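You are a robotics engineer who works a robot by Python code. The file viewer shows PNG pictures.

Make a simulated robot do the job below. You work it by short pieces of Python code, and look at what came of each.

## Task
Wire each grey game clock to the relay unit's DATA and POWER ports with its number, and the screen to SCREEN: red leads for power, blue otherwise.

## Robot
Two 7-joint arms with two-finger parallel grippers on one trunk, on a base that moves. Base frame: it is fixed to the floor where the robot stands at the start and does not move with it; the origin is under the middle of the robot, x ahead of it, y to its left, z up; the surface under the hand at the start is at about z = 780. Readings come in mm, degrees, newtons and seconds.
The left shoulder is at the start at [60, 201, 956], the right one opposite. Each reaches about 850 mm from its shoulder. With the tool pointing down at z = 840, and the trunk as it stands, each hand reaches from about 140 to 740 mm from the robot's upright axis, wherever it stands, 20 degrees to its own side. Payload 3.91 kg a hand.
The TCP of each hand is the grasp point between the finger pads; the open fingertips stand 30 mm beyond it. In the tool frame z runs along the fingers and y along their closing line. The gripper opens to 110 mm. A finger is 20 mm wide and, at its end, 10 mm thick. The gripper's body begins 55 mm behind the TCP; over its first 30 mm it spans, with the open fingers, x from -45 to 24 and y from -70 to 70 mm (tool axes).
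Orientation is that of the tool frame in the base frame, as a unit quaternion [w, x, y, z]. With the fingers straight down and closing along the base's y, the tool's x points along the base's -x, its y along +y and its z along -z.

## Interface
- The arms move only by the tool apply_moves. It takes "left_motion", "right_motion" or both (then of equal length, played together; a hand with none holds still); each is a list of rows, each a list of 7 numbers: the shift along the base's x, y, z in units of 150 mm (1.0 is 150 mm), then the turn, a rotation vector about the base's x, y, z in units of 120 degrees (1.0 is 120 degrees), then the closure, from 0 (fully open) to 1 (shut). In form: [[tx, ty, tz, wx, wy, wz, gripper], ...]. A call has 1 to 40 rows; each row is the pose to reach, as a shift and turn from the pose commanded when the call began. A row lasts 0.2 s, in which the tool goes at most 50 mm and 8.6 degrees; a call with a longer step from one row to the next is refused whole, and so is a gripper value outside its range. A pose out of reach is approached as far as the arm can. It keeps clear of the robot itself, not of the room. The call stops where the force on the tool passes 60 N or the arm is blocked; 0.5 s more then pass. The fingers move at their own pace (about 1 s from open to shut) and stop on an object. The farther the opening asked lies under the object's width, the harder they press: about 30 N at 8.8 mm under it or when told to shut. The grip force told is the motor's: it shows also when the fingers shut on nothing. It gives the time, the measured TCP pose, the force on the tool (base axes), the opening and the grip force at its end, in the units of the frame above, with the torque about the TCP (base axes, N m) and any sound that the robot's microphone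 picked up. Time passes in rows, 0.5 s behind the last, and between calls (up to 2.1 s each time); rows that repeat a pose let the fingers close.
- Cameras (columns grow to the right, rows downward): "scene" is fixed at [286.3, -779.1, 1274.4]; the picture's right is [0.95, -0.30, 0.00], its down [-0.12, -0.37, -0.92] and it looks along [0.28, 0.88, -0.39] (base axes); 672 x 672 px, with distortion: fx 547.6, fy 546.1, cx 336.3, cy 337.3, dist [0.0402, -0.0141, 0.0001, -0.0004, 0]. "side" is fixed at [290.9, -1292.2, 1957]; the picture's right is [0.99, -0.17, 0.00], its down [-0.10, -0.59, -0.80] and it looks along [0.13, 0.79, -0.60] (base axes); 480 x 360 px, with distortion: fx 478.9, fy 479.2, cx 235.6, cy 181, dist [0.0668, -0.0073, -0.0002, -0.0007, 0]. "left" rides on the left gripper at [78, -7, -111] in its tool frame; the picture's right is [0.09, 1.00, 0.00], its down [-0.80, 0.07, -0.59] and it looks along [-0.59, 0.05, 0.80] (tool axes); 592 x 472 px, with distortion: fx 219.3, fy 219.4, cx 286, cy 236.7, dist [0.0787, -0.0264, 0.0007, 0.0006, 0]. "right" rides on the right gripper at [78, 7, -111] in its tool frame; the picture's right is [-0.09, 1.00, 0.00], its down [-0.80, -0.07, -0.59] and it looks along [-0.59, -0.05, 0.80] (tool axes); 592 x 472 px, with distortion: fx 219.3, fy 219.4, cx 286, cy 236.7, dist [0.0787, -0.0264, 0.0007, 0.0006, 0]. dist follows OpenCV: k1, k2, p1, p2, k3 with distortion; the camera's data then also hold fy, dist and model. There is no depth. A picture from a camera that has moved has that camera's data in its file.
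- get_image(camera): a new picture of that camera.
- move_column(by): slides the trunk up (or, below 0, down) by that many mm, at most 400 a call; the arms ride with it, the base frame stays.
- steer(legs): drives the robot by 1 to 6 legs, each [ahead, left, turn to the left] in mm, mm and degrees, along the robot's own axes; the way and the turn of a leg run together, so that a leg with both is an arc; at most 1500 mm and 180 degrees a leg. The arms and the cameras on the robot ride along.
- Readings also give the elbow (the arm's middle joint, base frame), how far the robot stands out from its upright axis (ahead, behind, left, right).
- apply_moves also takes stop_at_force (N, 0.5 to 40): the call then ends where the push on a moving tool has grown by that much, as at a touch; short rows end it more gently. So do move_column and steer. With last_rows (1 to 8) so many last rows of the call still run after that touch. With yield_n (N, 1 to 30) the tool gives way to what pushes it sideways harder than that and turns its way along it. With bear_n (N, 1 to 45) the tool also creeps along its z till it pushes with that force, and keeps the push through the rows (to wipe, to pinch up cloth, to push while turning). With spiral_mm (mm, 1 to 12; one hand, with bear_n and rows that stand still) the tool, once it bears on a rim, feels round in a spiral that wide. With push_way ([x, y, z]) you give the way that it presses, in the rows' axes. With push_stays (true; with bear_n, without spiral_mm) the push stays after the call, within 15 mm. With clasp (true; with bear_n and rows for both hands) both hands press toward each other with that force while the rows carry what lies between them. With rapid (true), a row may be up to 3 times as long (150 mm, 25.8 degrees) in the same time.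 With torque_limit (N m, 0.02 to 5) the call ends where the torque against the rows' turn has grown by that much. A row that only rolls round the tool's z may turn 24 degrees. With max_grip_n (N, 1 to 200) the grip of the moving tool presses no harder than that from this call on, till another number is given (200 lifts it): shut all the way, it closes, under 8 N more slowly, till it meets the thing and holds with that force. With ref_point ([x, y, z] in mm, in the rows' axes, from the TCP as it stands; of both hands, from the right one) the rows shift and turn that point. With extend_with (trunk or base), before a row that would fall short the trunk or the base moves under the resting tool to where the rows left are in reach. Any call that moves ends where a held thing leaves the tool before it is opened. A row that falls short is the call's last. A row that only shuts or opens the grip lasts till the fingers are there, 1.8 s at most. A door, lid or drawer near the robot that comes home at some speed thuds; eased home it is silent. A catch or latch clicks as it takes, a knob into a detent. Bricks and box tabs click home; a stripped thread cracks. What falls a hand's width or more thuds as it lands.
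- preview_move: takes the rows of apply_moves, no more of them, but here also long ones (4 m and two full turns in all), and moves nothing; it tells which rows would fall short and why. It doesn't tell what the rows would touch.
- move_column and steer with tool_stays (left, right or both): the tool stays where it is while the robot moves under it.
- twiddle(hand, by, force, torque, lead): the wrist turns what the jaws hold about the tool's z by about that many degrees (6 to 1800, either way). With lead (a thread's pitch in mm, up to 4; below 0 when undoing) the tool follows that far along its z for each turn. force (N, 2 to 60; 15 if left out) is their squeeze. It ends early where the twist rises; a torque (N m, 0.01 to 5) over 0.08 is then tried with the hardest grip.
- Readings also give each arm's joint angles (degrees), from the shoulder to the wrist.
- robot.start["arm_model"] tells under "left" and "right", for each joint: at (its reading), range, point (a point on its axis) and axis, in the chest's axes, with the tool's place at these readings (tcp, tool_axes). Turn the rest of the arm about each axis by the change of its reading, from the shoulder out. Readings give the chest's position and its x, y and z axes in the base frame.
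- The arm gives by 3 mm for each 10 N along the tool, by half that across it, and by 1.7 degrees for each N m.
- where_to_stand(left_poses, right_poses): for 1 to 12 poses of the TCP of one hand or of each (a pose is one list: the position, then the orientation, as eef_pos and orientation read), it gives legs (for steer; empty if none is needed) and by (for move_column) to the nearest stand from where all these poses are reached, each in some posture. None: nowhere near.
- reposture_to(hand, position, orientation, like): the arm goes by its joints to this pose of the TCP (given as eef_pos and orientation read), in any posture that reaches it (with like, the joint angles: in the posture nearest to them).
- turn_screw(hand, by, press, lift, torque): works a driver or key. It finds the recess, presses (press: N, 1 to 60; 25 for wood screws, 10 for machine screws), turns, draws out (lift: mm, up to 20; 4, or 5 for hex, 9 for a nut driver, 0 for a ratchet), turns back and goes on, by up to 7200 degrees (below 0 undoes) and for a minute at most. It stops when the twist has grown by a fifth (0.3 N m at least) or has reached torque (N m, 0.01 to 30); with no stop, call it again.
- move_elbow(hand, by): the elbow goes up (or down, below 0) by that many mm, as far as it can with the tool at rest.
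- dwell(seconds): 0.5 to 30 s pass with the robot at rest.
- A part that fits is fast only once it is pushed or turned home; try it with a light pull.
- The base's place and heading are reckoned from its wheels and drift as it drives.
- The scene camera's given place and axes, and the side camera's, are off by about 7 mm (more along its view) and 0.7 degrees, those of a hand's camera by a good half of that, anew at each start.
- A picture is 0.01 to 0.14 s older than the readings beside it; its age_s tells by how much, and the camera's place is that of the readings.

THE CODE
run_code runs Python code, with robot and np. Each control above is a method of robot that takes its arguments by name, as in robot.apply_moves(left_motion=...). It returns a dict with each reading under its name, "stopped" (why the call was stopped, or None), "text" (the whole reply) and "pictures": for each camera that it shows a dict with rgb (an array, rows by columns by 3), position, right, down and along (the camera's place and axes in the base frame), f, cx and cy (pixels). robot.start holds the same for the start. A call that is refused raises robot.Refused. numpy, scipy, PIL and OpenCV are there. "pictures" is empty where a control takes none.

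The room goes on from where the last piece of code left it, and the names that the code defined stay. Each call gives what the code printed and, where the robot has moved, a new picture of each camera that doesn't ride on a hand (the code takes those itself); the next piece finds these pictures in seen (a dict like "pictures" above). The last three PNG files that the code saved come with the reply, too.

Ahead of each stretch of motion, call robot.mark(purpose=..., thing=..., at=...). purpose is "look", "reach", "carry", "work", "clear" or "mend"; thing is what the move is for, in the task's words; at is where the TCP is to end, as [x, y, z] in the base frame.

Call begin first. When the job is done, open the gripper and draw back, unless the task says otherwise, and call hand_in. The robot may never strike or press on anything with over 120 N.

Request:
begin()

```text
The code runs in /workdir/runs/start0.
time: 0.0
left_eef_pos: [396.9, 331.9, 1082.8]
left_orientation: [0.0, 0.0, 1.0, 0.0]
left_wrist_force: [0.6, -0.2, 0.4]
left_wrist_torque: [0.02, 0.01, -0.01]
left_gripper_width: 110.0
left_gripper_force: 0.0
left_joint angles: [2.5, 4.0, 1.3, 82.7, -20.2, 92.7, -2.3]
left_elbow: [83.2, 318.4, 1274.2]
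right_eef_pos: [375.1, -39.6, 1079.8]
right_orientation: [0.0, 0.001, 1.0, 0.0]
right_wrist_force: [0.4, 0.3, 0.1]
right_wrist_torque: [0.01, -0.03, 0.0]
right_gripper_width: 110.0
right_gripper_force: 0.0
right_joint angles: [-19.2, 19.8, 28.1, 84.2, -22.7, 93.2, 48.8]
right_elbow: [167.2, -274.3, 1267.4]
trunk travel left (down, up): [-400.0, 190.0]
robot x, y, heading: [-0.1, -4.6, 0.1]
stands out: [442.0, 287.0, 401.0, 352.0]
chest position: [1.6, -0.3, 955.9]
chest axes: [[1.0, 0.0, -0.0014], [0.0, 1.0, -0.0005], [0.0014, 0.0005, 1.0]]
at 0 s; pictures: scene, side
```

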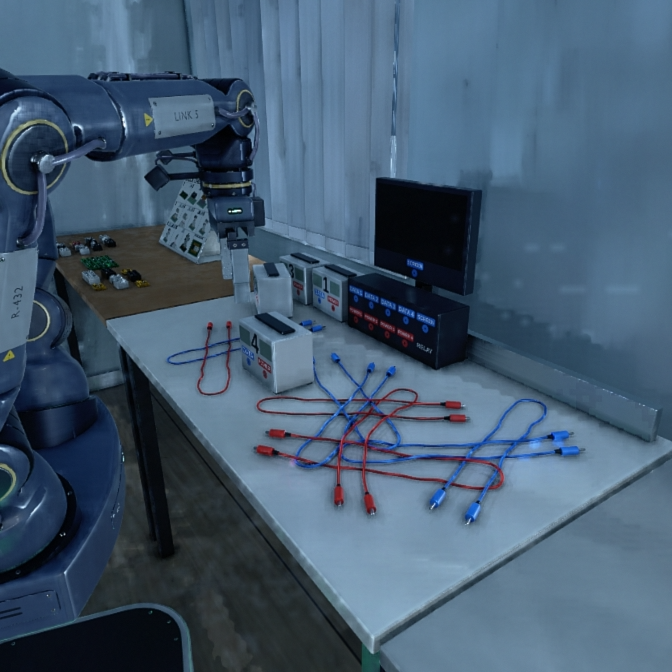

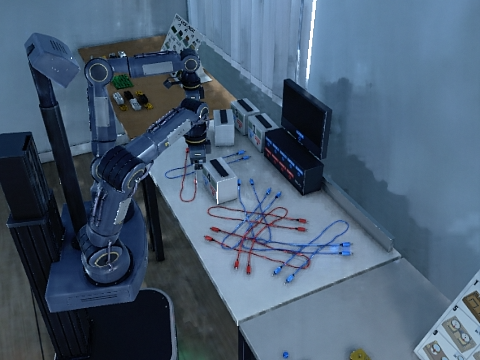

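```python
import numpy as np, cv2, json
from PIL import Image
print(robot.start.keys())
print({k:v for k,v in robot.start.items() if k not in('pictures','text')})
P={}
for c in ['scene','side','left','right']:
    r=robot.get_image(camera=c)
    p=r['pictures'][c]
    P[c]=p
    print(c,{k:v for k,v in p.items() if k!='rgb'}, p['rgb'].shape)
def save(img,name,s=1,crop=None):
    if crop: img=img[crop[1]:crop[3],crop[0]:crop[2]]
    im=Image.fromarray(np.ascontiguousarray(img)); 
    if s!=1: im=im.resize((int(im.width*s),int(im.height*s)),Image.LANCZOS)
    im.save(name)
save(P['left']['rgb'],'l.png',2); save(P['right']['rgb'],'r.png',2)
save(P['scene']['rgb'],'s.png',3,(150,160,620,540))
```

```text
dict_keys(['stopped', 'text', 'time', 'left_eef_pos', 'left_orientation', 'left_wrist_force', 'left_wrist_torque', 'left_gripper_width', 'left_gripper_force', 'left_joint angles', 'left_elbow', 'right_eef_pos', 'right_orientation', 'right_wrist_force', 'right_wrist_torque', 'right_gripper_width', 'right_gripper_force', 'right_joint angles', 'right_elbow', 'trunk travel left (down, up)', 'robot x, y, heading', 'stands out', 'chest position', 'chest axes', 'pictures', 'arm_model'])
{'stopped': None, 'time': 0.0, 'left_eef_pos': [396.9, 331.9, 1082.8], 'left_orientation': [0.0, 0.0, 1.0, 0.0], 'left_wrist_force': [0.6, -0.2, 0.4], 'left_wrist_torque': [0.02, 0.01, -0.01], 'left_gripper_width': 110.0, 'left_gripper_force': 0.0, 'left_joint angles': [2.5, 4.0, 1.3, 82.7, -20.2, 92.7, -2.3], 'left_elbow': [83.2, 318.4, 1274.2], 'right_eef_pos': [375.1, -39.6, 1079.8], 'right_orientation': [0.0, 0.001, 1.0, 0.0], 'right_wrist_force': [0.4, 0.3, 0.1], 'right_wrist_torque': [0.01, -0.03, 0.0], 'right_gripper_width': 110.0, 'right_gripper_force': 0.0, 'right_joint angles': [-19.2, 19.8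, 28.1, 84.2, -22.7, 93.2, 48.8], 'right_elbow': [167.2, -274.3, 1267.4], 'trunk travel left (down, up)': [-400.0, 190.0], 'robot x, y, heading': [-0.1, -4.6, 0.1], 'stands out': [442.0, 287.0, 401.0, 352.0], 'chest position': [1.6, -0.3, 955.9], 'chest axes': [[1.0, 0.0, -0.0014], [0.0, 1.0, -0.0005], [0.0014, 0.0005, 1.0]], 'arm_model': {'left': {'at': [2.47, 3.98, 1.25, 82.69, -20.16, 92.69, -2.29], 'range': [[-129.0, 129.0], [-84.0, 118.0], [-147.0, 147.0], [2.0, 152.0], [-164.0, 164.0], [-115.0, 115.0], [-172.0, 172.0]], 'point': [[58.9, 145.8, -150.8], [58.7, 200.9, 0.4], [65.6, 235.8, 95.4], [81.7, 317.3, 316.9], [181.3, 321.3, 321.8], [393.1, 329.7, 332.1], [393.2, 329.8, 262.1]], 'axis': [[-0.0013, 0.3424, 0.9396], [-0.0426, 0.9387, -0.3421], [-0.0681, -0.3444, -0.9364], [-0.0208, 0.9388, -0.3438], [-0.998, -0.0399, -0.0486], [-0.04, 0.9992, 0.0004], [-0.0017, -0.0005, 1.0]], 'slides': [False, False, False, False, False, False, False], 'tcp': [393.4, 329.8, 127.1], 'tool_axes': [[-1.0, 0.0001, -0.0017], [0.0001, 1.0, 0.0005], [0.0017, 0.0005, -1.0]]}, 'right': {'at': [-19.21, 19.8, 28.07, 84.21, -22.73, 93.23, 48.79], 'range': [[-129.0, 129.0], [-84.0, 118.0], [-147.0, 147.0], [2.0, 152.0], [-164.0, 164.0], [-115.0, 115.0], [-172.0, 172.0]], 'point': [[58.9, -146.7, -151.0], [58.7, -201.9, 0.2], [91.0, -224.1, 93.7], [166.4, -275.8, 312.0], [232.1, -200.8, 317.9], [371.7, -41.6, 330.6], [371.9, -41.5, 260.6]], 'axis': [[0.0013, 0.3434, -0.9392], [-0.3294, 0.8869, 0.3238], [0.3186, -0.2185, 0.9224], [-0.7089, 0.5911, 0.3849], [0.6582, 0.7505, 0.0597], [-0.7518, 0.6594, -0.0009], [0.0028, 0.0019, -1.0]], 'slides': [False, False, False, False, False, False, False], 'tcp': [372.3, -41.2, 125.6], 'tool_axes': [[-1.0, 0.0008, -0.0028], [0.0008, 1.0, 0.0019], [0.0028,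 0.0019, -1.0]]}}}
scene {'position': array([ 286.3, -779.1, 1274.4]), 'right': array([ 0.9537, -0.3009,  0.    ]), 'down': array([-0.1161, -0.3679, -0.9226]), 'along': array([ 0.2776,  0.8799, -0.3857]), 'f': 547.6, 'cx': 336.3, 'cy': 337.3, 'fy': 546.1, 'dist': array([ 0.0402, -0.0141,  0.0001, -0.0004,  0.    ]), 'model': 'radial', 'age_s': 0.017} (672, 672, 3)
side {'position': array([  290.9, -1292.2,  1957. ]), 'right': array([ 0.9862, -0.1658,  0.    ]), 'down': array([-0.0991, -0.5894, -0.8018]), 'along': array([ 0.133 ,  0.7907, -0.5976]), 'f': 478.9, 'cx': 235.6, 'cy': 181.0, 'fy': 479.2, 'dist': array([ 0.0668, -0.0073, -0.0002, -0.0007,  0.    ]), 'model': 'radial', 'age_s': 0.032} (360, 480, 3)
left {'position': array([ 319.3,  325.7, 1194.1]), 'right': array([-8.95e-02,  9.96e-01, -3.00e-04]), 'down': array([0.8016, 0.0723, 0.5934]), 'along': array([ 0.591 ,  0.0529, -0.8049]), 'f': 219.3, 'cx': 286.0, 'cy': 236.7, 'fy': 219.4, 'dist': array([ 0.0787, -0.0264,  0.0007,  0.0006,  0.    ]), 'model': 'radial', 'age_s': 0.037} (472, 592, 3)
right {'position': array([ 296.8,  -32.2, 1191.3]), 'right': array([0.0887, 0.996 , 0.0011]), 'down': array([ 0.7999, -0.0719,  0.5958]), 'along': array([ 0.5936, -0.0519, -0.8031]), 'f': 219.3, 'cx': 286.0, 'cy': 236.7, 'fy': 219.4, 'dist': array([ 0.0787, -0.0264,  0.0007,  0.0006,  0.    ]), 'model': 'radial', 'age_s': 0.025} (472, 592, 3)
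at 0 s; pictures: l.png, r.png, s.png
```

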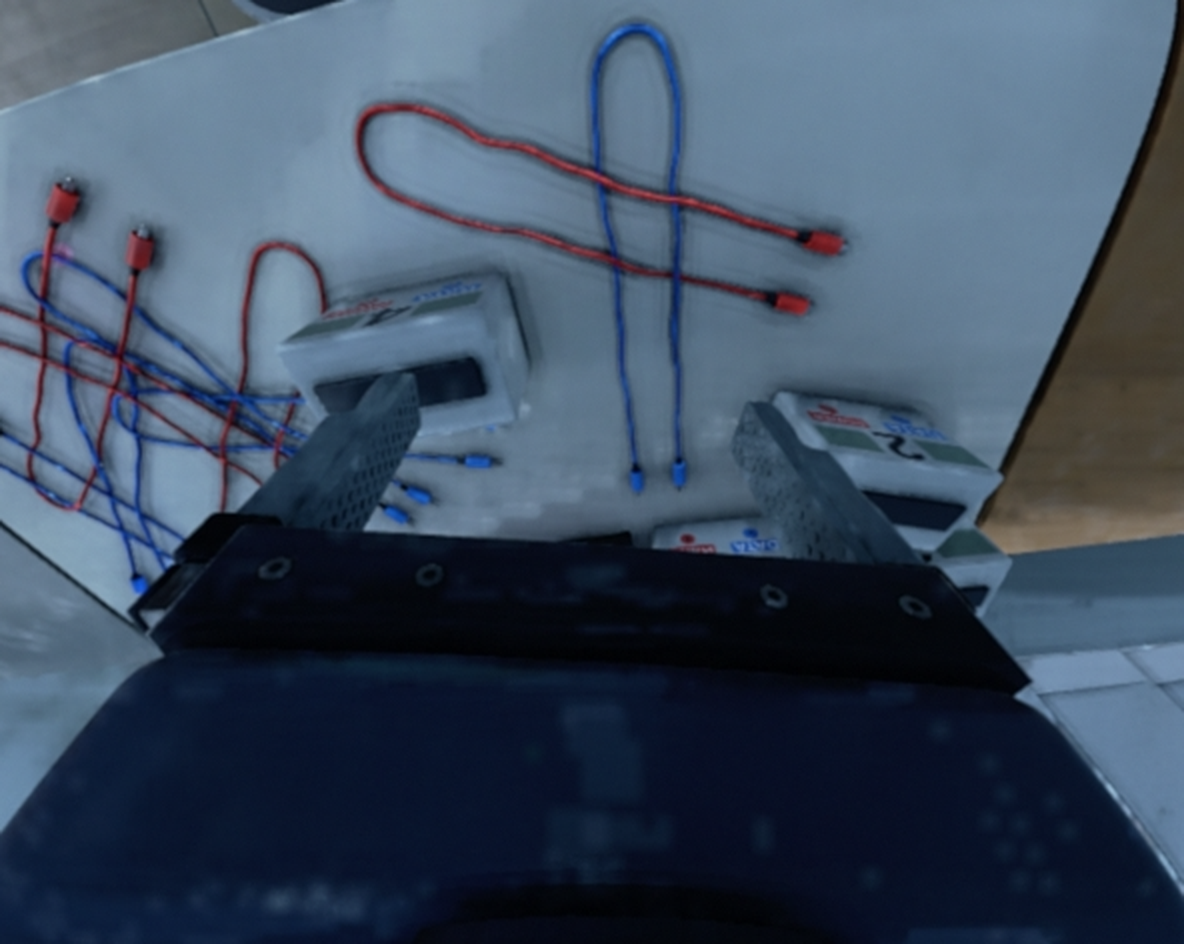

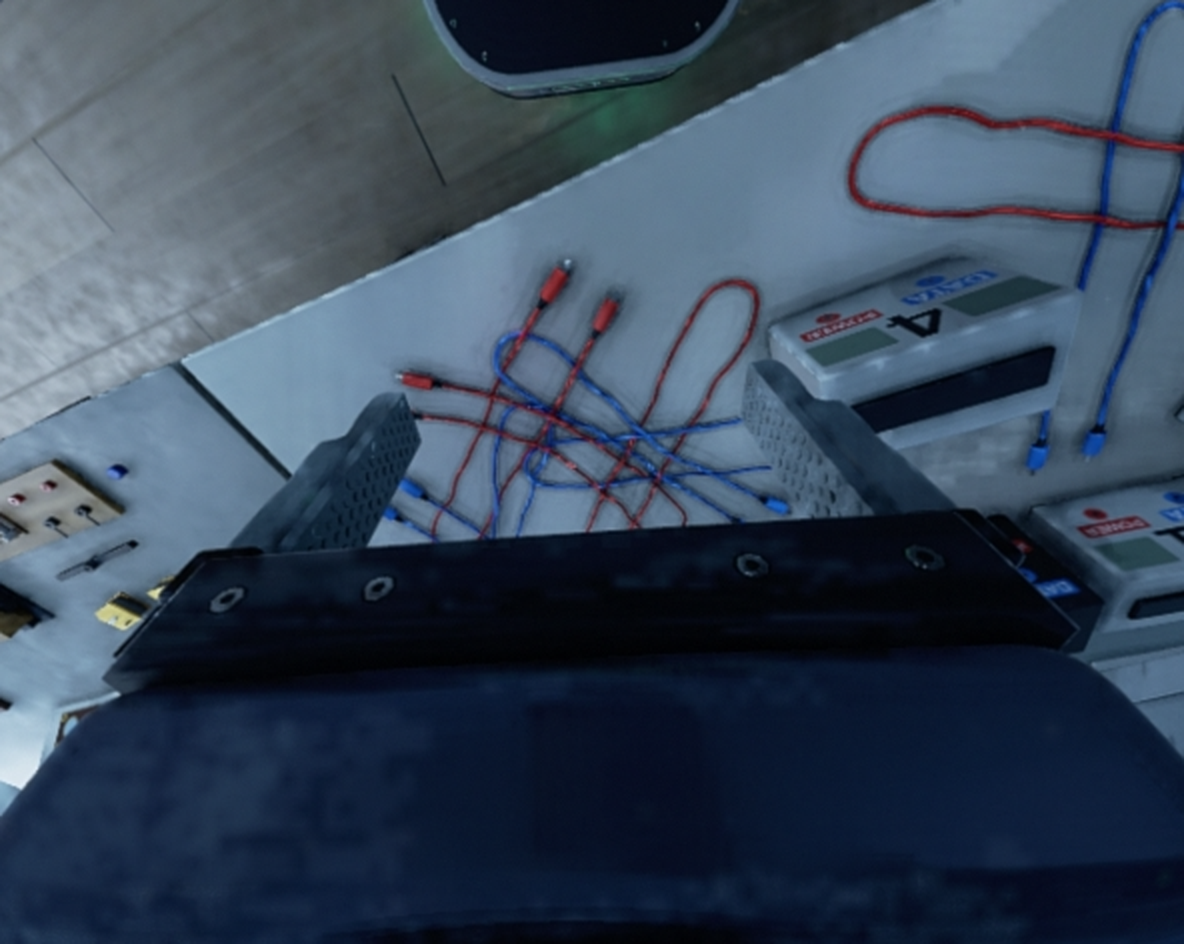

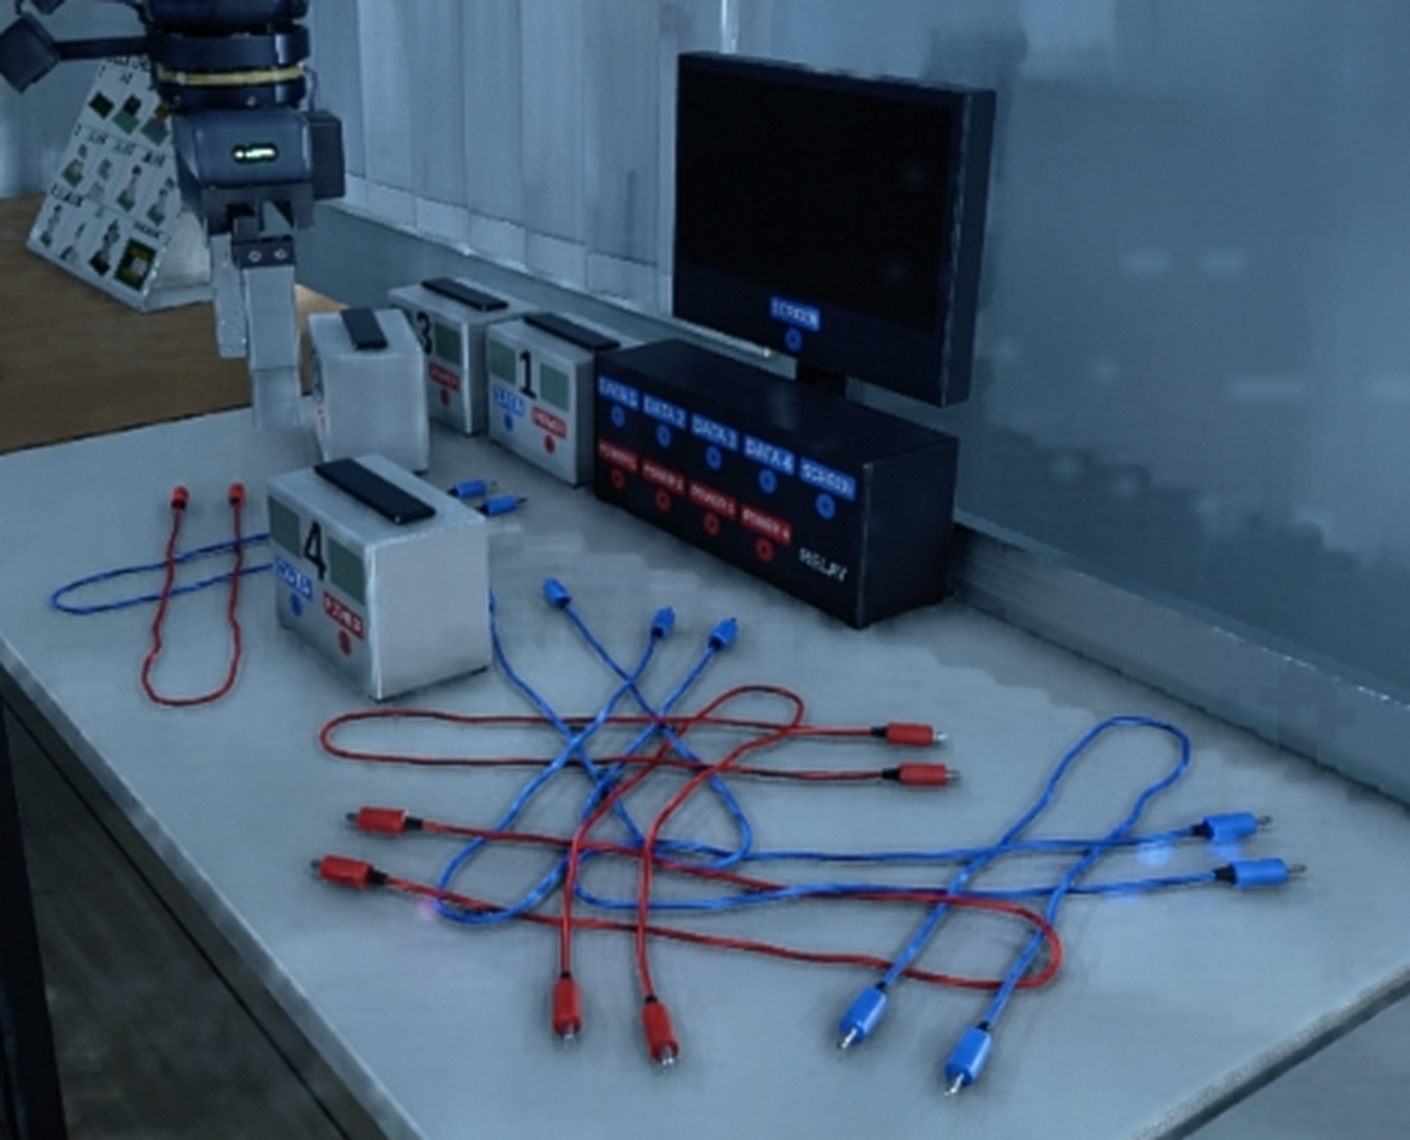

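```python
def KD(p):
    return np.array([[p['f'],0,p['cx']],[0,p.get('fy',p['f']),p['cy']],[0,0,1]]), np.array(p['dist'],float)
def Rcam(p):
    R=np.array([p['right'],p['down'],p['along']],float)
    u,s,vt=np.linalg.svd(R); return u@vt
def proj(p,X):
    X=np.asarray(X,float); sh=X.shape; X=X.reshape(-1,3)
    c=(X-p['position'])@Rcam(p).T
    x=c[:,0]/c[:,2]; y=c[:,1]/c[:,2]
    k1,k2,p1,p2,k3=p['dist']; r2=x*x+y*y
    d=1+k1*r2+k2*r2*r2+k3*r2**3
    xd=x*d+2*p1*x*y+p2*(r2+2*x*x); yd=y*d+p1*(r2+2*y*y)+2*p2*x*y
    uv=np.stack([p['f']*xd+p['cx'],p['fy']*yd+p['cy']],-1)
    uv[(c[:,2]<=1)|(r2>3.3)]=-1e4
    return uv.reshape(sh[:-1]+(2,))
def ray(p,uv):
    K,D=KD(p)
    n=cv2.undistortPointsIter(np.array(uv,float).reshape(1,1,2),K,D,None,None,(3,50,1e-9)).ravel()
    d=Rcam(p).T@np.array([n[0],n[1],1]); return d/np.linalg.norm(d)
def onz(p,uv,z):
    d=ray(p,uv); o=np.array(p['position'],float); return o+d*(z-o[2])/d[2]
def onplane(p,uv,X0,n):
    d=ray(p,uv); o=np.array(p['position'],float); return o+d*np.dot(np.array(X0)-o,n)/np.dot(d,n)
def tri(obs):
    A=np.zeros((3,3)); b=np.zeros(3)
    for p,uv in obs:
        d=ray(p,uv); M=np.eye(3)-np.outer(d,d); A+=M; b+=M@p['position']
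    X=np.linalg.solve(A,b)
    return X,[np.round(proj(p,X)-uv,1) for p,uv in obs]
def ortho(p,z,xr=(150,1050),yr=(-550,800),s=1.0,grid=100):
    # picture: up = +x, left = +y
    xs=np.arange(xr[1],xr[0],-1/s); ys=np.arange(yr[1],yr[0],-1/s)
    Y,X=np.meshgrid(ys,xs)
    uv=proj(p,np.stack([X,Y,np.full_like(X,z)],-1)).astype(np.float32)
    im=cv2.remap(p['rgb'],uv[...,0],uv[...,1],cv2.INTER_CUBIC)
    im=np.ascontiguousarray(im)
    if grid:
        for x in range(int(np.ceil(xr[0]/grid))*grid,int(xr[1])+1,grid):
            r=int((xr[1]-x)*s); 
            cv2.putText(im,str(x),(2,r-2),0,0.45,(255,255,0),1)
            for y in range(int(np.ceil(yr[0]/grid))*grid,int(yr[1])+1,grid):
                c=int((yr[1]-y)*s); cv2.drawMarker(im,(c,r),(255,255,0),cv2.MARKER_CROSS,7,1)
        for y in range(int(np.ceil(yr[0]/grid))*grid,int(yr[1])+1,grid):
            cv2.putText(im,str(y),(int((yr[1]-y)*s)+2,12),0,0.45,(255,255,0),1)
    return im
save(ortho(P['scene'],783),'o1.png'); save(ortho(P['left'],783),'o2.png'); save(ortho(P['right'],783),'o3.png')
```

```text
at 0 s; pictures: o1.png, o2.png, o3.png
```

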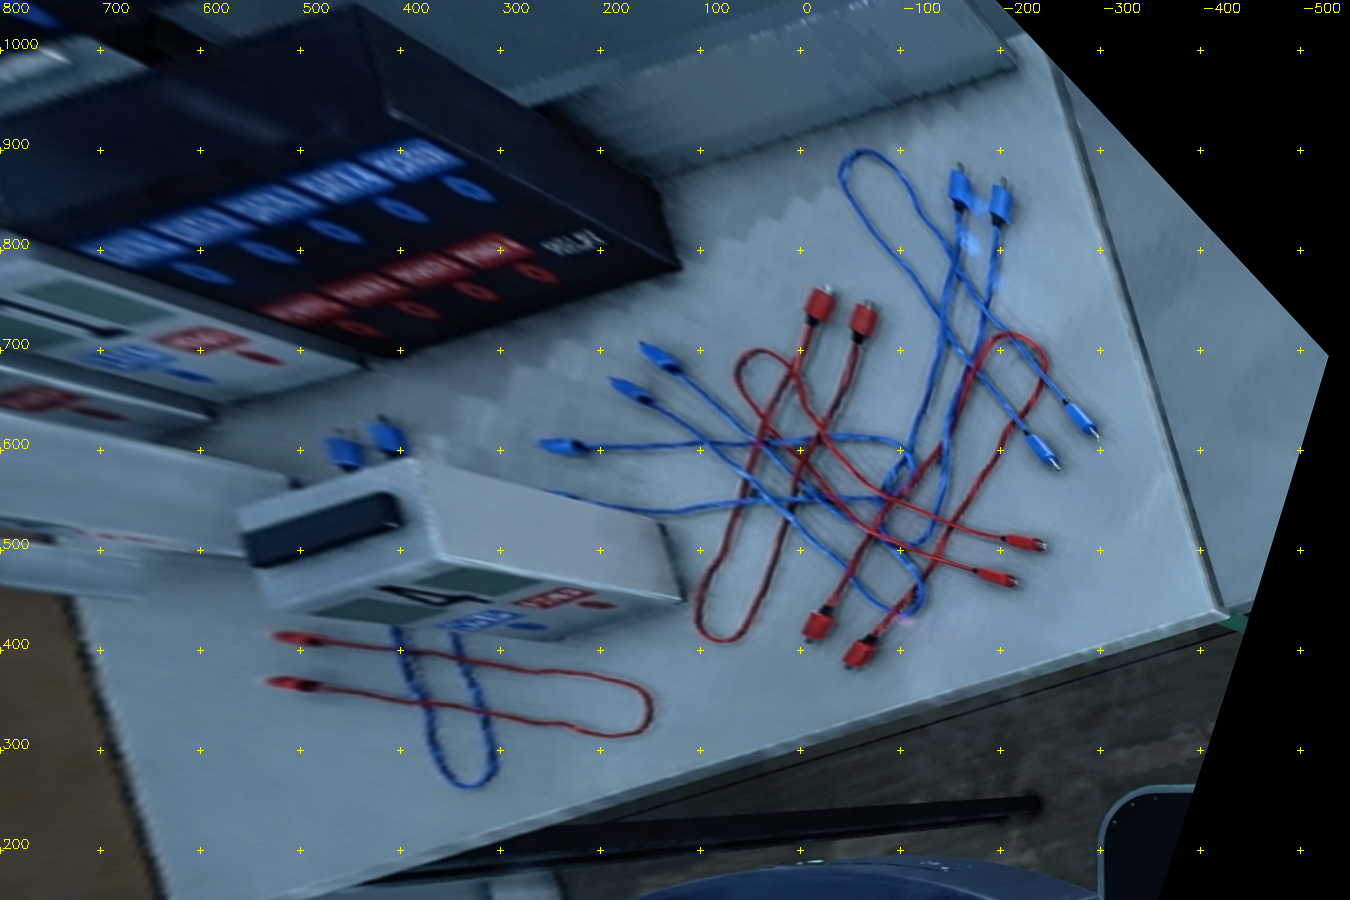

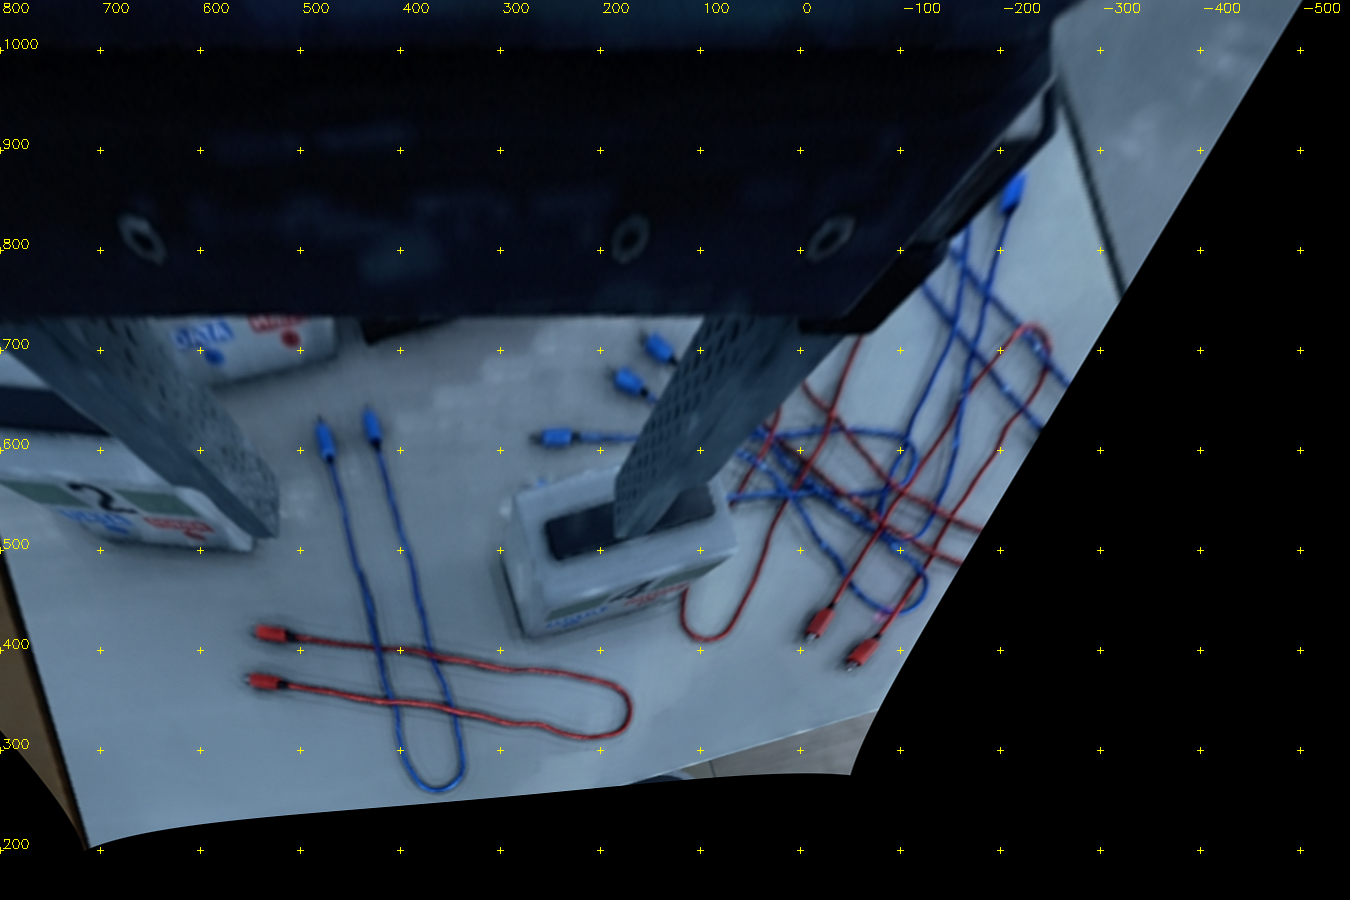

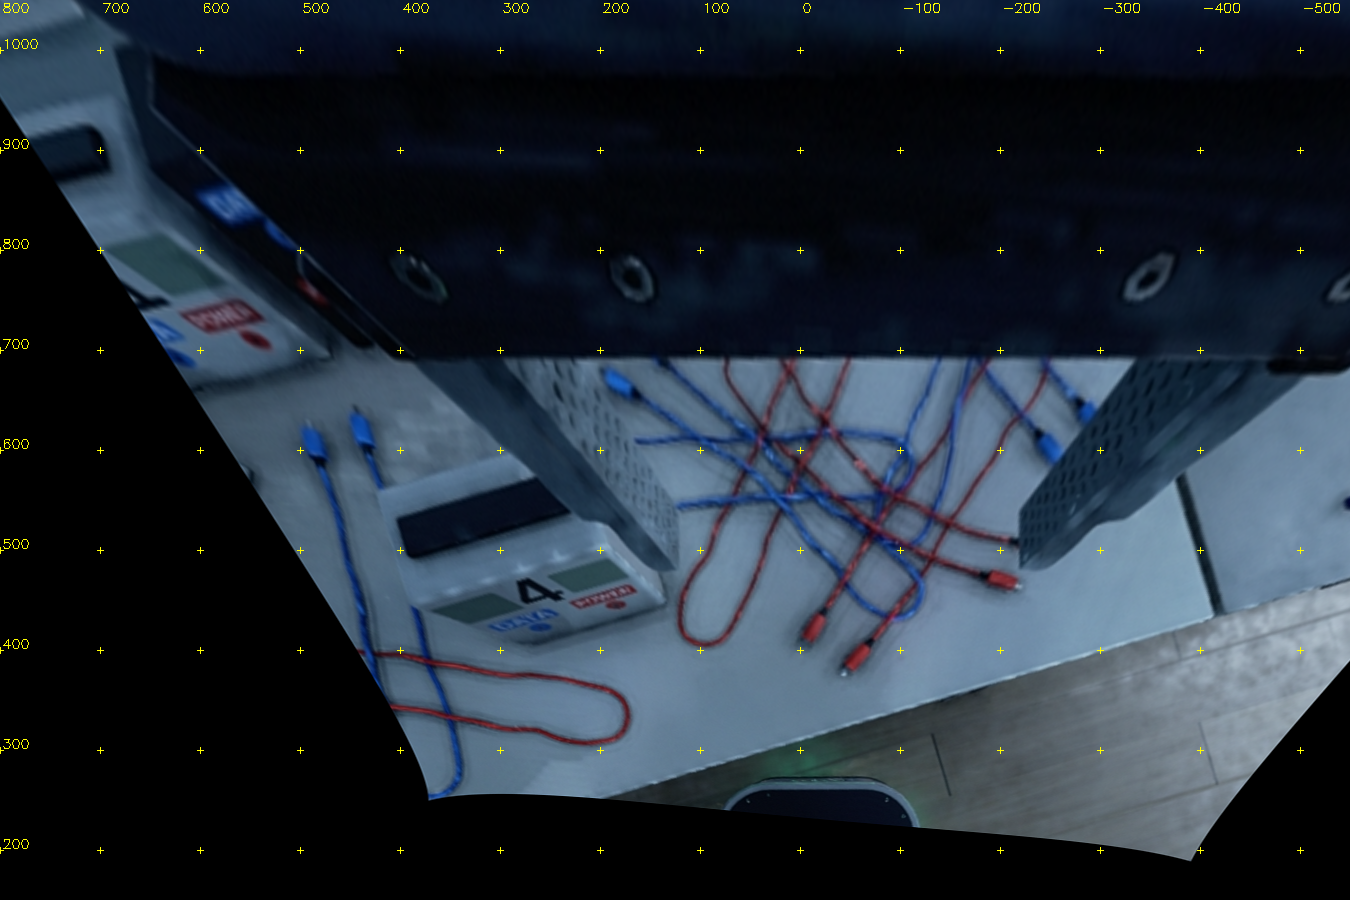

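```python
def zoom(p,crop,s,name,gamma=0.75,step=20,marks=None):
    img=p['rgb'] if isinstance(p,dict) else p
    x0,y0,x1,y1=[int(v) for v in crop]
    M=np.array([[s,0,-(x0)*s],[0,s,-(y0)*s]],float)  # pixel centre u -> (u-x0)*s
    im=cv2.warpAffine(img,M,(int((x1-x0)*s),int((y1-y0)*s)),flags=cv2.INTER_CUBIC)
    im=(255*(im/255.)**gamma).astype(np.uint8)
    if step:
        for u in range(int(np.ceil(x0/step))*step,x1,step):
            c=int((u-x0)*s); cv2.line(im,(c,0),(c,8),(255,255,0),1); cv2.putText(im,str(u),(c+2,20),0,0.4,(255,255,0),1)
        for v in range(int(np.ceil(y0/step))*step,y1,step):
            r=int((v-y0)*s); cv2.line(im,(0,r),(8,r),(255,255,0),1); cv2.putText(im,str(v),(10,r+4),0,0.4,(255,255,0),1)
    if marks is not None:
        for m in marks:
            cv2.drawMarker(im,(int(round((m[0]-x0)*s)),int(round((m[1]-y0)*s))),(0,255,0),cv2.MARKER_CROSS,9,1)
    if name: Image.fromarray(im).save(name)
    return im
zoom(P['scene'],(230,240,450,400),6,'a.png')
zoom(P['scene'],(240,380,600,540),4,'b.png')
zoom(P['side'],(160,70,360,290),6,'c.png')
```

```text
at 0 s; pictures: a.png, b.png, c.png
```

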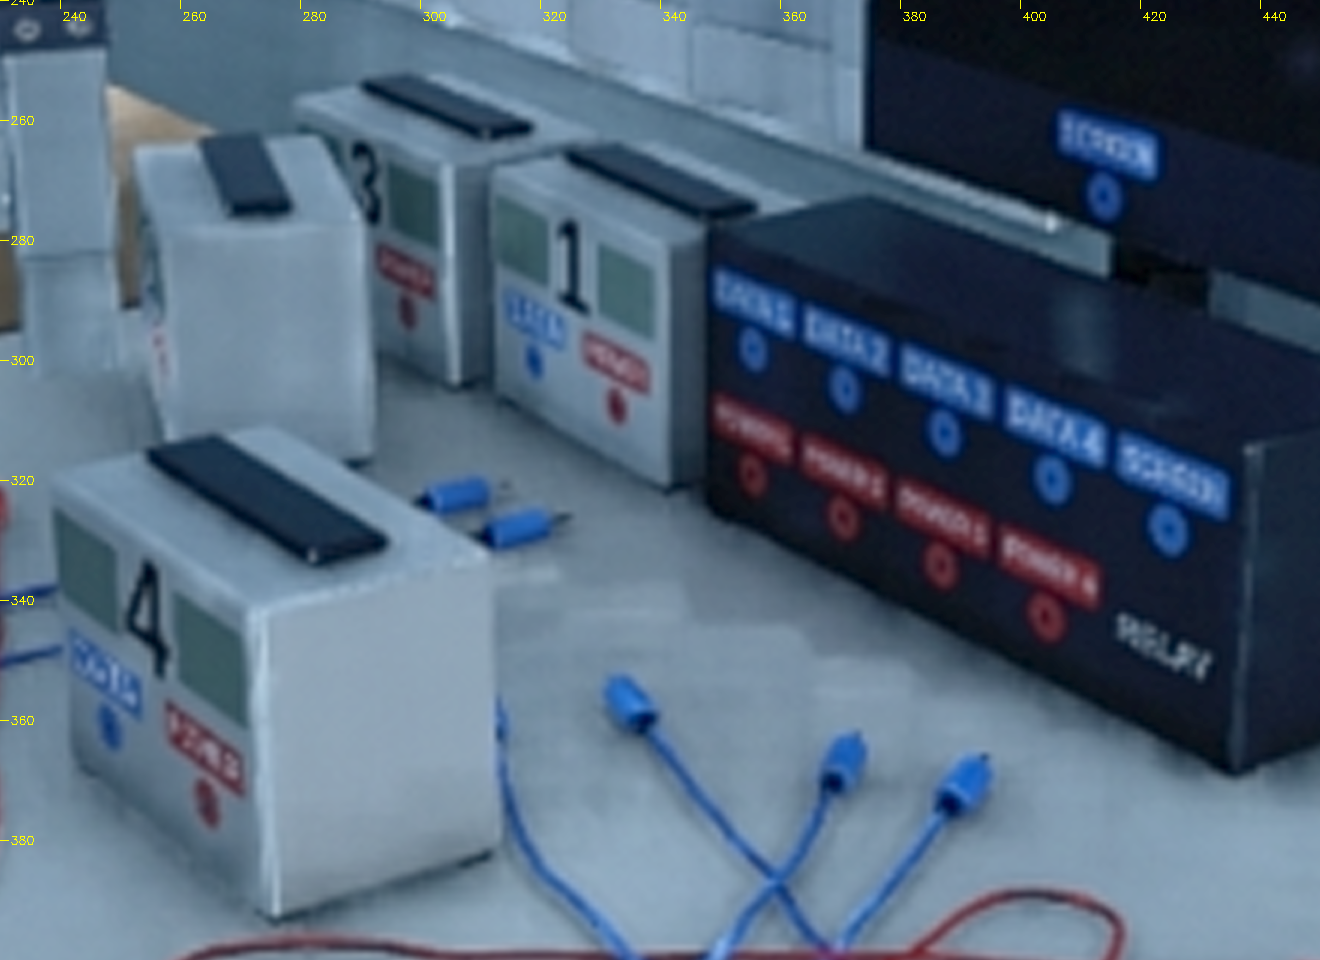

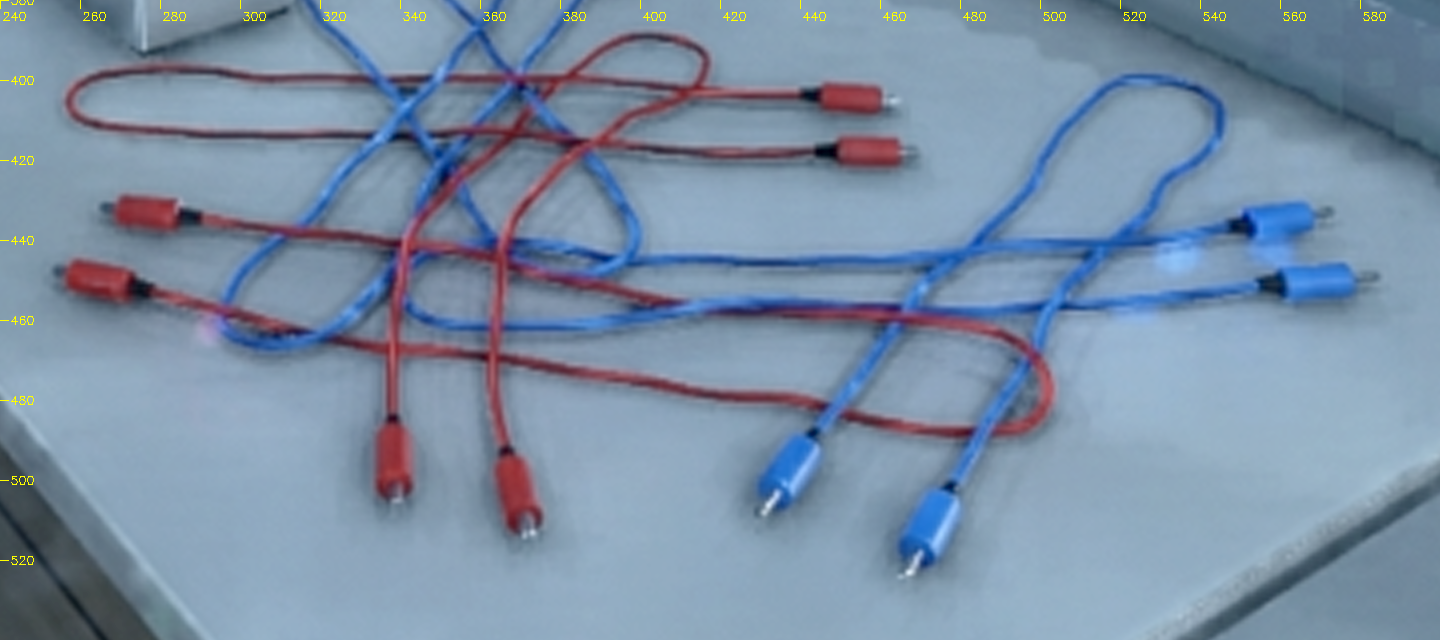

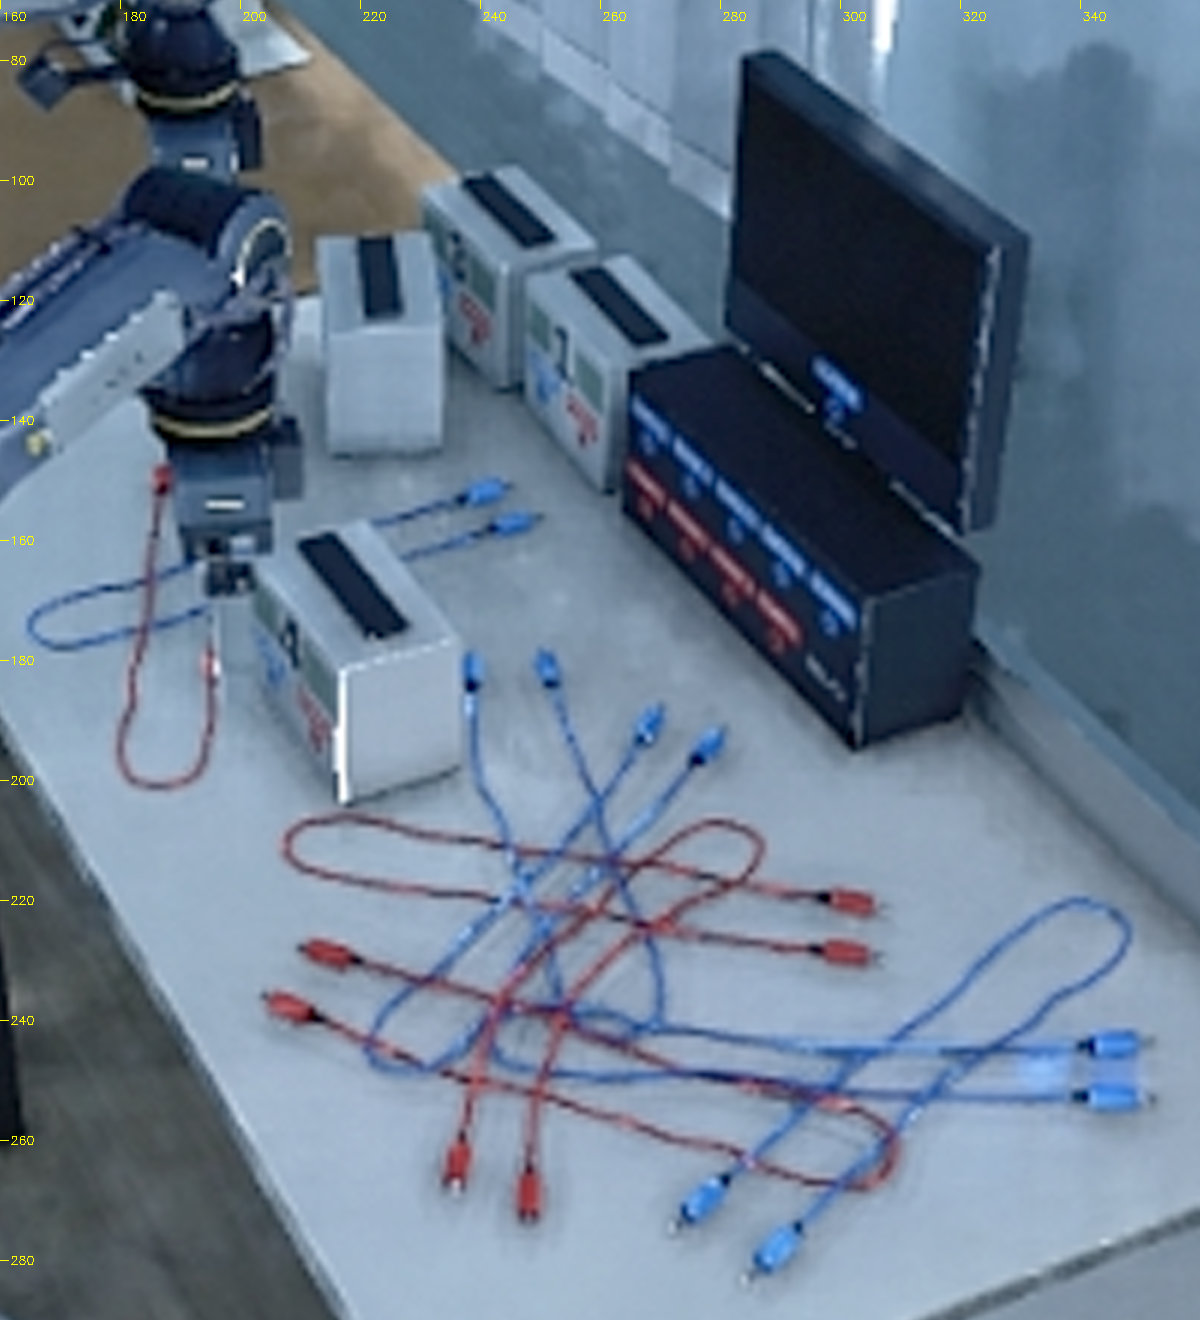

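```python
def colmap(img,col):
    f=img.astype(np.float32)
    R,G,B=f[...,0],f[...,1],f[...,2]
    if col=='r': return (R-0.5*(G+B))/(R+G+B+30)*3
    return (B-R)/(R+G+B+30)*3
def blob(p,uv,col,rad=8,op=3):
    m=colmap(p['rgb'],col)
    u,v=int(round(uv[0])),int(round(uv[1]))
    x0,y0=max(u-rad,0),max(v-rad,0)
    w=m[y0:v+rad+1,x0:u+rad+1]
    S=4
    w=cv2.resize(w,None,fx=S,fy=S,interpolation=cv2.INTER_CUBIC)
    hi=np.percentile(w,97); lo=np.median(w)
    b=(w>(hi+lo)/2).astype(np.uint8)
    b=cv2.morphologyEx(b,cv2.MORPH_OPEN,cv2.getStructuringElement(cv2.MORPH_ELLIPSE,(op*S+1,op*S+1)))
    n,lab,st,ce=cv2.connectedComponentsWithStats(b)
    if n<2: return np.array(uv,float)
    ce=(ce[1:]+0.5)/S-0.5+[x0,y0]
    return ce[np.argmin(np.linalg.norm(ce-uv,axis=1))]
def sd(x,y): return (160+x/6,70+y/6)
def hd(x,y): return (x/2-0.25,y/2-0.25)
obs={
'RA1':{'scene':(452.5,404.5),'side':sd(852,903)},
'RA2':{'scene':(457.3,418),'side':sd(846,953)},
'RB1':{'scene':(276.8,433),'side':sd(326,954),'left':hd(140,252),'right':hd(604,316)},
'RB2':{'scene':(264.8,450.3),'side':sd(289,1008),'left':hd(63,203),'right':hd(554,285)},
'RC1':{'scene':(338.5,495),'side':sd(458,1164),'right':hd(418,381)},
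'RC2':{'scene':(369.8,503.5),'side':sd(529,1194)},
'RD1':{'scene':(229,324),'side':sd(162,479),'left':hd(793,304)},
'RD2':{'scene':(209.5,325),'left':hd(825,243)},
'BA1':{'scene':(559.5,434.8),'side':sd(1116,1044)},
'BA2':{'scene':(569.3,450.8),'side':sd(1112,1097)},
'BB1':{'scene':(437.5,497.5),'side':sd(704,1199),'right':hd(411,488)},
'BB2':{'scene':(472.5,512),'side':sd(777,1250)},
'BC1':{'scene':(370.5,367),'side':sd(650,723),'left':hd(418,494),'right':hd(775,505)},
'BC2':{'scene':(391,370.8),'side':sd(709,745),'left':hd(397,513)},
'BD1':{'scene':(335,357),'side':sd(547,668),'left':hd(479,461)},
'BE1':{'scene':(305.8,322.5),'side':sd(485,490),'left':hd(680,471),'right':hd(1094,442)},
'BE2':{'scene':(316.7,328),'side':sd(513,523),'left':hd(637,477),'right':hd(1038,456)},
}
del obs['RD1']['side']; obs['RD2']['side']=sd(162,479)
for k,o in obs.items():
    for c in o:
        n=blob(P[c],o[c],k[0].lower(),rad=14 if c=='scene' else 9,op=4 if c=='scene' else 3)
        if np.linalg.norm(n-o[c])<1.5: o[c]=n
    X,res=tri([(P[c],o[c]) for c in o]); print(k,X.round(1),res)
```

```text
RA1 [ 7.581e+02 -3.000e-01  7.682e+02] [array([0.9, 0.8]), array([-0.4, -0.4])]
RA2 [740.2 -48.  771.1] [array([0.7, 0.7]), array([-0.3, -0.3])]
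RB1 [426.6 -15.2 783.8] [array([ 1. , -1.6]), array([-0.8,  0.5]), array([ 1.1, -1.9]), array([-0.7,  2.4])]
RB2 [397.9 -58.  783.6] [array([ 0.4, -0.9]), array([-1.3,  0.5]), array([ 1.1, -0.3]), array([-0.2,  2.8])]
RC1 [ 472.9 -198.6  787.3] [array([ 0.6, -0.4]), array([-1.3,  0.7]), array([0.9, 2. ])]
RC2 [ 515.4 -207.8  767.3] [array([0.1, 0.1]), array([-0., -0.])]
RD1 [417.3 534.1 770.3] [array([ 0.7, -0.2]), array([ 0.3, -1.1])]
RD2 [371.5 541.5 772.3] [array([ 1.1, -0.7]), array([0.2, 1. ]), array([-0.9,  0.6])]
BA1 [ 879.1 -143.3  764.6] [array([1.5, 1.7]), array([-0.5, -0.9])]
BA2 [ 861.2 -186.1  768.9] [array([0.7, 0.9]), array([-0.2, -0.4])]
BB1 [ 601.6 -245.9  786.5] [array([ 2.4, -0.1]), array([-1.4,  0.4]), array([0.6, 0.6])]
BB2 [ 638.7 -271.7  772. ] [array([0.7, 1. ]), array([-0.2, -0.4])]
BC1 [665.9 175.7 782.8] [array([ 2. , -2.1]), array([-1.3,  0.5]), array([ 1.6, -0.4]), array([-1.8,  0.3])]
BC2 [698.3 143.  783.1] [array([ 2.6, -1.7]), array([-1.1,  0.6]), array([ 0.5, -0.6])]
BD1 [611.1 244.  782. ] [array([ 2.1, -1.7]), array([-0.8,  0.6]), array([ 0.4, -0.8])]
BE1 [607.8 479.6 778.1] [array([ 1.5, -2.2]), array([-0.9, -0.2]), array([ 1.6, -0.9]), array([-5.6, -0.3])]
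BE2 [620.2 432.5 778.9] [array([ 1.6, -2.1]), array([-1.1, -0.1]), array([ 1.7, -1.3]), array([-5.2,  0.6])]
at 0 s; pictures: none, as the robot has not moved
```

```python
from scipy.optimize import least_squares
from scipy.spatial.transform import Rotation as Rot
def sa(x,y): return (230+x/6,240+y/6)
pobs={
'D1':{'scene':sa(754,350),'side':sd(650,442)},
'D2':{'scene':sa(846,389),'side':sd(692,487)},
'D3':{'scene':sa(945,433),'side':sd(737,531)},
'D4':{'scene':sa(1053,479),'side':sd(783,577)},
'DS':{'scene':sa(1169,531),'side':sd(833,626)},
'P1':{'scene':sa(753,476),'side':sd(646,508)},
'P2':{'scene':sa(843,519),'side':sd(688,551)},
'P3':{'scene':sa(940,566),'side':sd(732,596)},
'P4':{'scene':sa(1046,617),'side':sd(778,644)},
'S':{'scene':sa(1104,195),'side':sd(836,412)},
'c1D':{'scene':sa(535,361),'left':hd(752,533)},
'c1P':{'scene':sa(617,406),'side':sd(583,441),'left':hd(689,539),'right':hd(1096,516)},
'c3P':{'scene':sa(407,312),'side':sd(475,336)},
'c4D':{'scene':sa(111,729),'right':hd(932,279)},
'c4P':{'scene':sa(207,803),'side':sd(318,741),'right':hd(829,318)},
'tabcorner':{'scene':(373,640),'right':hd(184,358)},
}
def adj(p,d):
    q=dict(p); R=Rot.from_rotvec(np.radians(d[3:])).as_matrix()
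    q['position']=p['position']+d[:3]
    for k in('right','down','along'): q[k]=R@p[k]
    return q
cams=['scene','side','left','right']
allo={**obs,**pobs}; names=list(allo)
X0=np.array([tri([(P[c],allo[k][c]) for c in allo[k]])[0] for k in names])
def resf(v):
    d=v[:24].reshape(4,6); zp=v[24]; X=v[25:].reshape(-1,3); r=[]
    C={c:adj(P[c],d[i]) for i,c in enumerate(cams)}
    for i,c in enumerate(cams):
        s=(5,0.45) if i<2 else (2.5,0.25)
        r+=list(d[i,:3]/s[0])+list(d[i,3:]/s[1])
    for k,x in zip(names,X):
        for c in allo[k]: r+=list((proj(C[c],x)-allo[k][c])/0.5)
        if k in obs: r.append((x[2]-zp)/0.5)
    I={k:x for k,x in zip(names,X)}
    for a in['D2','D3','D4','DS']: r.append((I[a][2]-I['D1'][2])/0.3)
    for a in['P2','P3','P4']: r.append((I[a][2]-I['P1'][2])/0.3)
    for a in['c1P','c3P','c4D','c4P']: r.append((I[a][2]-I['c1D'][2])/0.3)
    for a in '1234': r+=list((I['D'+a]-I['P'+a])[:2]/0.3)
    for a,b,c in [('D1','D2','D3'),('D2','D3','D4'),('D3','D4','DS')]: r+=list((I[a]+I[c]-2*I[b])[:2]/0.3)
    return np.array(r)
s=least_squares(resf,np.r_[np.zeros(24),785,X0.ravel()],loss='soft_l1')
np.set_printoptions(suppress=True,precision=2,linewidth=150)
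print(s.x[:24].reshape(4,6),s.x[24],np.sqrt(np.mean(s.fun**2)))
W0={k:x for k,x in zip(names,s.x[25:].reshape(-1,3))}
for k in names: print(k,W0[k].round(1))
PA={c:adj(P[c],s.x[:24].reshape(4,6)[i]) for i,c in enumerate(cams)}
dcam0={c:s.x[:24].reshape(4,6)[i] for i,c in enumerate(cams)}
zoom(P['left'],(310,180,520,310),6,'a.png')
zoom(P['right'],(370,110,592,320),6,'b.png')
```

```text
[[-3.32 -5.48  8.69  0.46  0.26 -0.18]
 [-0.5   1.04 -2.69  0.25  0.04  0.28]
 [-1.68 -0.09  1.72 -0.2   0.05 -0.09]
 [ 4.75  0.79 -2.96 -0.08 -0.06  0.09]] 793.2187325295282 0.4992903845957076
RA1 [743.1 -19.  793.2]
RA2 [727.6 -62.7 793.3]
RB1 [423.7 -13.6 793.2]
RB2 [394.9 -55.7 793.2]
RC1 [ 470.4 -194.2  793.5]
RC2 [ 505.2 -225.   793.2]
RD1 [412.5 521.8 793.1]
RD2 [366.  528.8 793.3]
BA1 [ 856.6 -163.5  793.2]
BA2 [ 843.1 -202.3  793.2]
BB1 [ 598.2 -241.6  793.1]
BB2 [ 627.6 -282.6  793.2]
BC1 [658.8 173.4 793.2]
BC2 [691.1 143.  793.2]
BD1 [604.3 243.2 793.3]
BE1 [599.8 469.1 793.2]
BE2 [612.1 423.8 793.2]
D1 [704.7 394.7 870.5]
D2 [721.7 336.3 870.5]
D3 [738.8 277.9 870.5]
D4 [755.9 219.5 870.5]
DS [773.  161.  870.5]
P1 [704.7 394.7 816.7]
P2 [721.7 336.3 816.7]
P3 [738.8 277.9 816.7]
P4 [755.9 219.5 816.7]
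S [802.6 285.1 953.9]
c1D [662.2 566.  815.8]
c1P [679.3 496.1 815.9]
c3P [625.1 657.3 815.8]
c4D [415.9 235.9 815.8]
c4P [437.5 167.  815.8]
tabcorner [ 438.6 -408.3  780.6]
at 0 s; pictures: a.png, b.png
```

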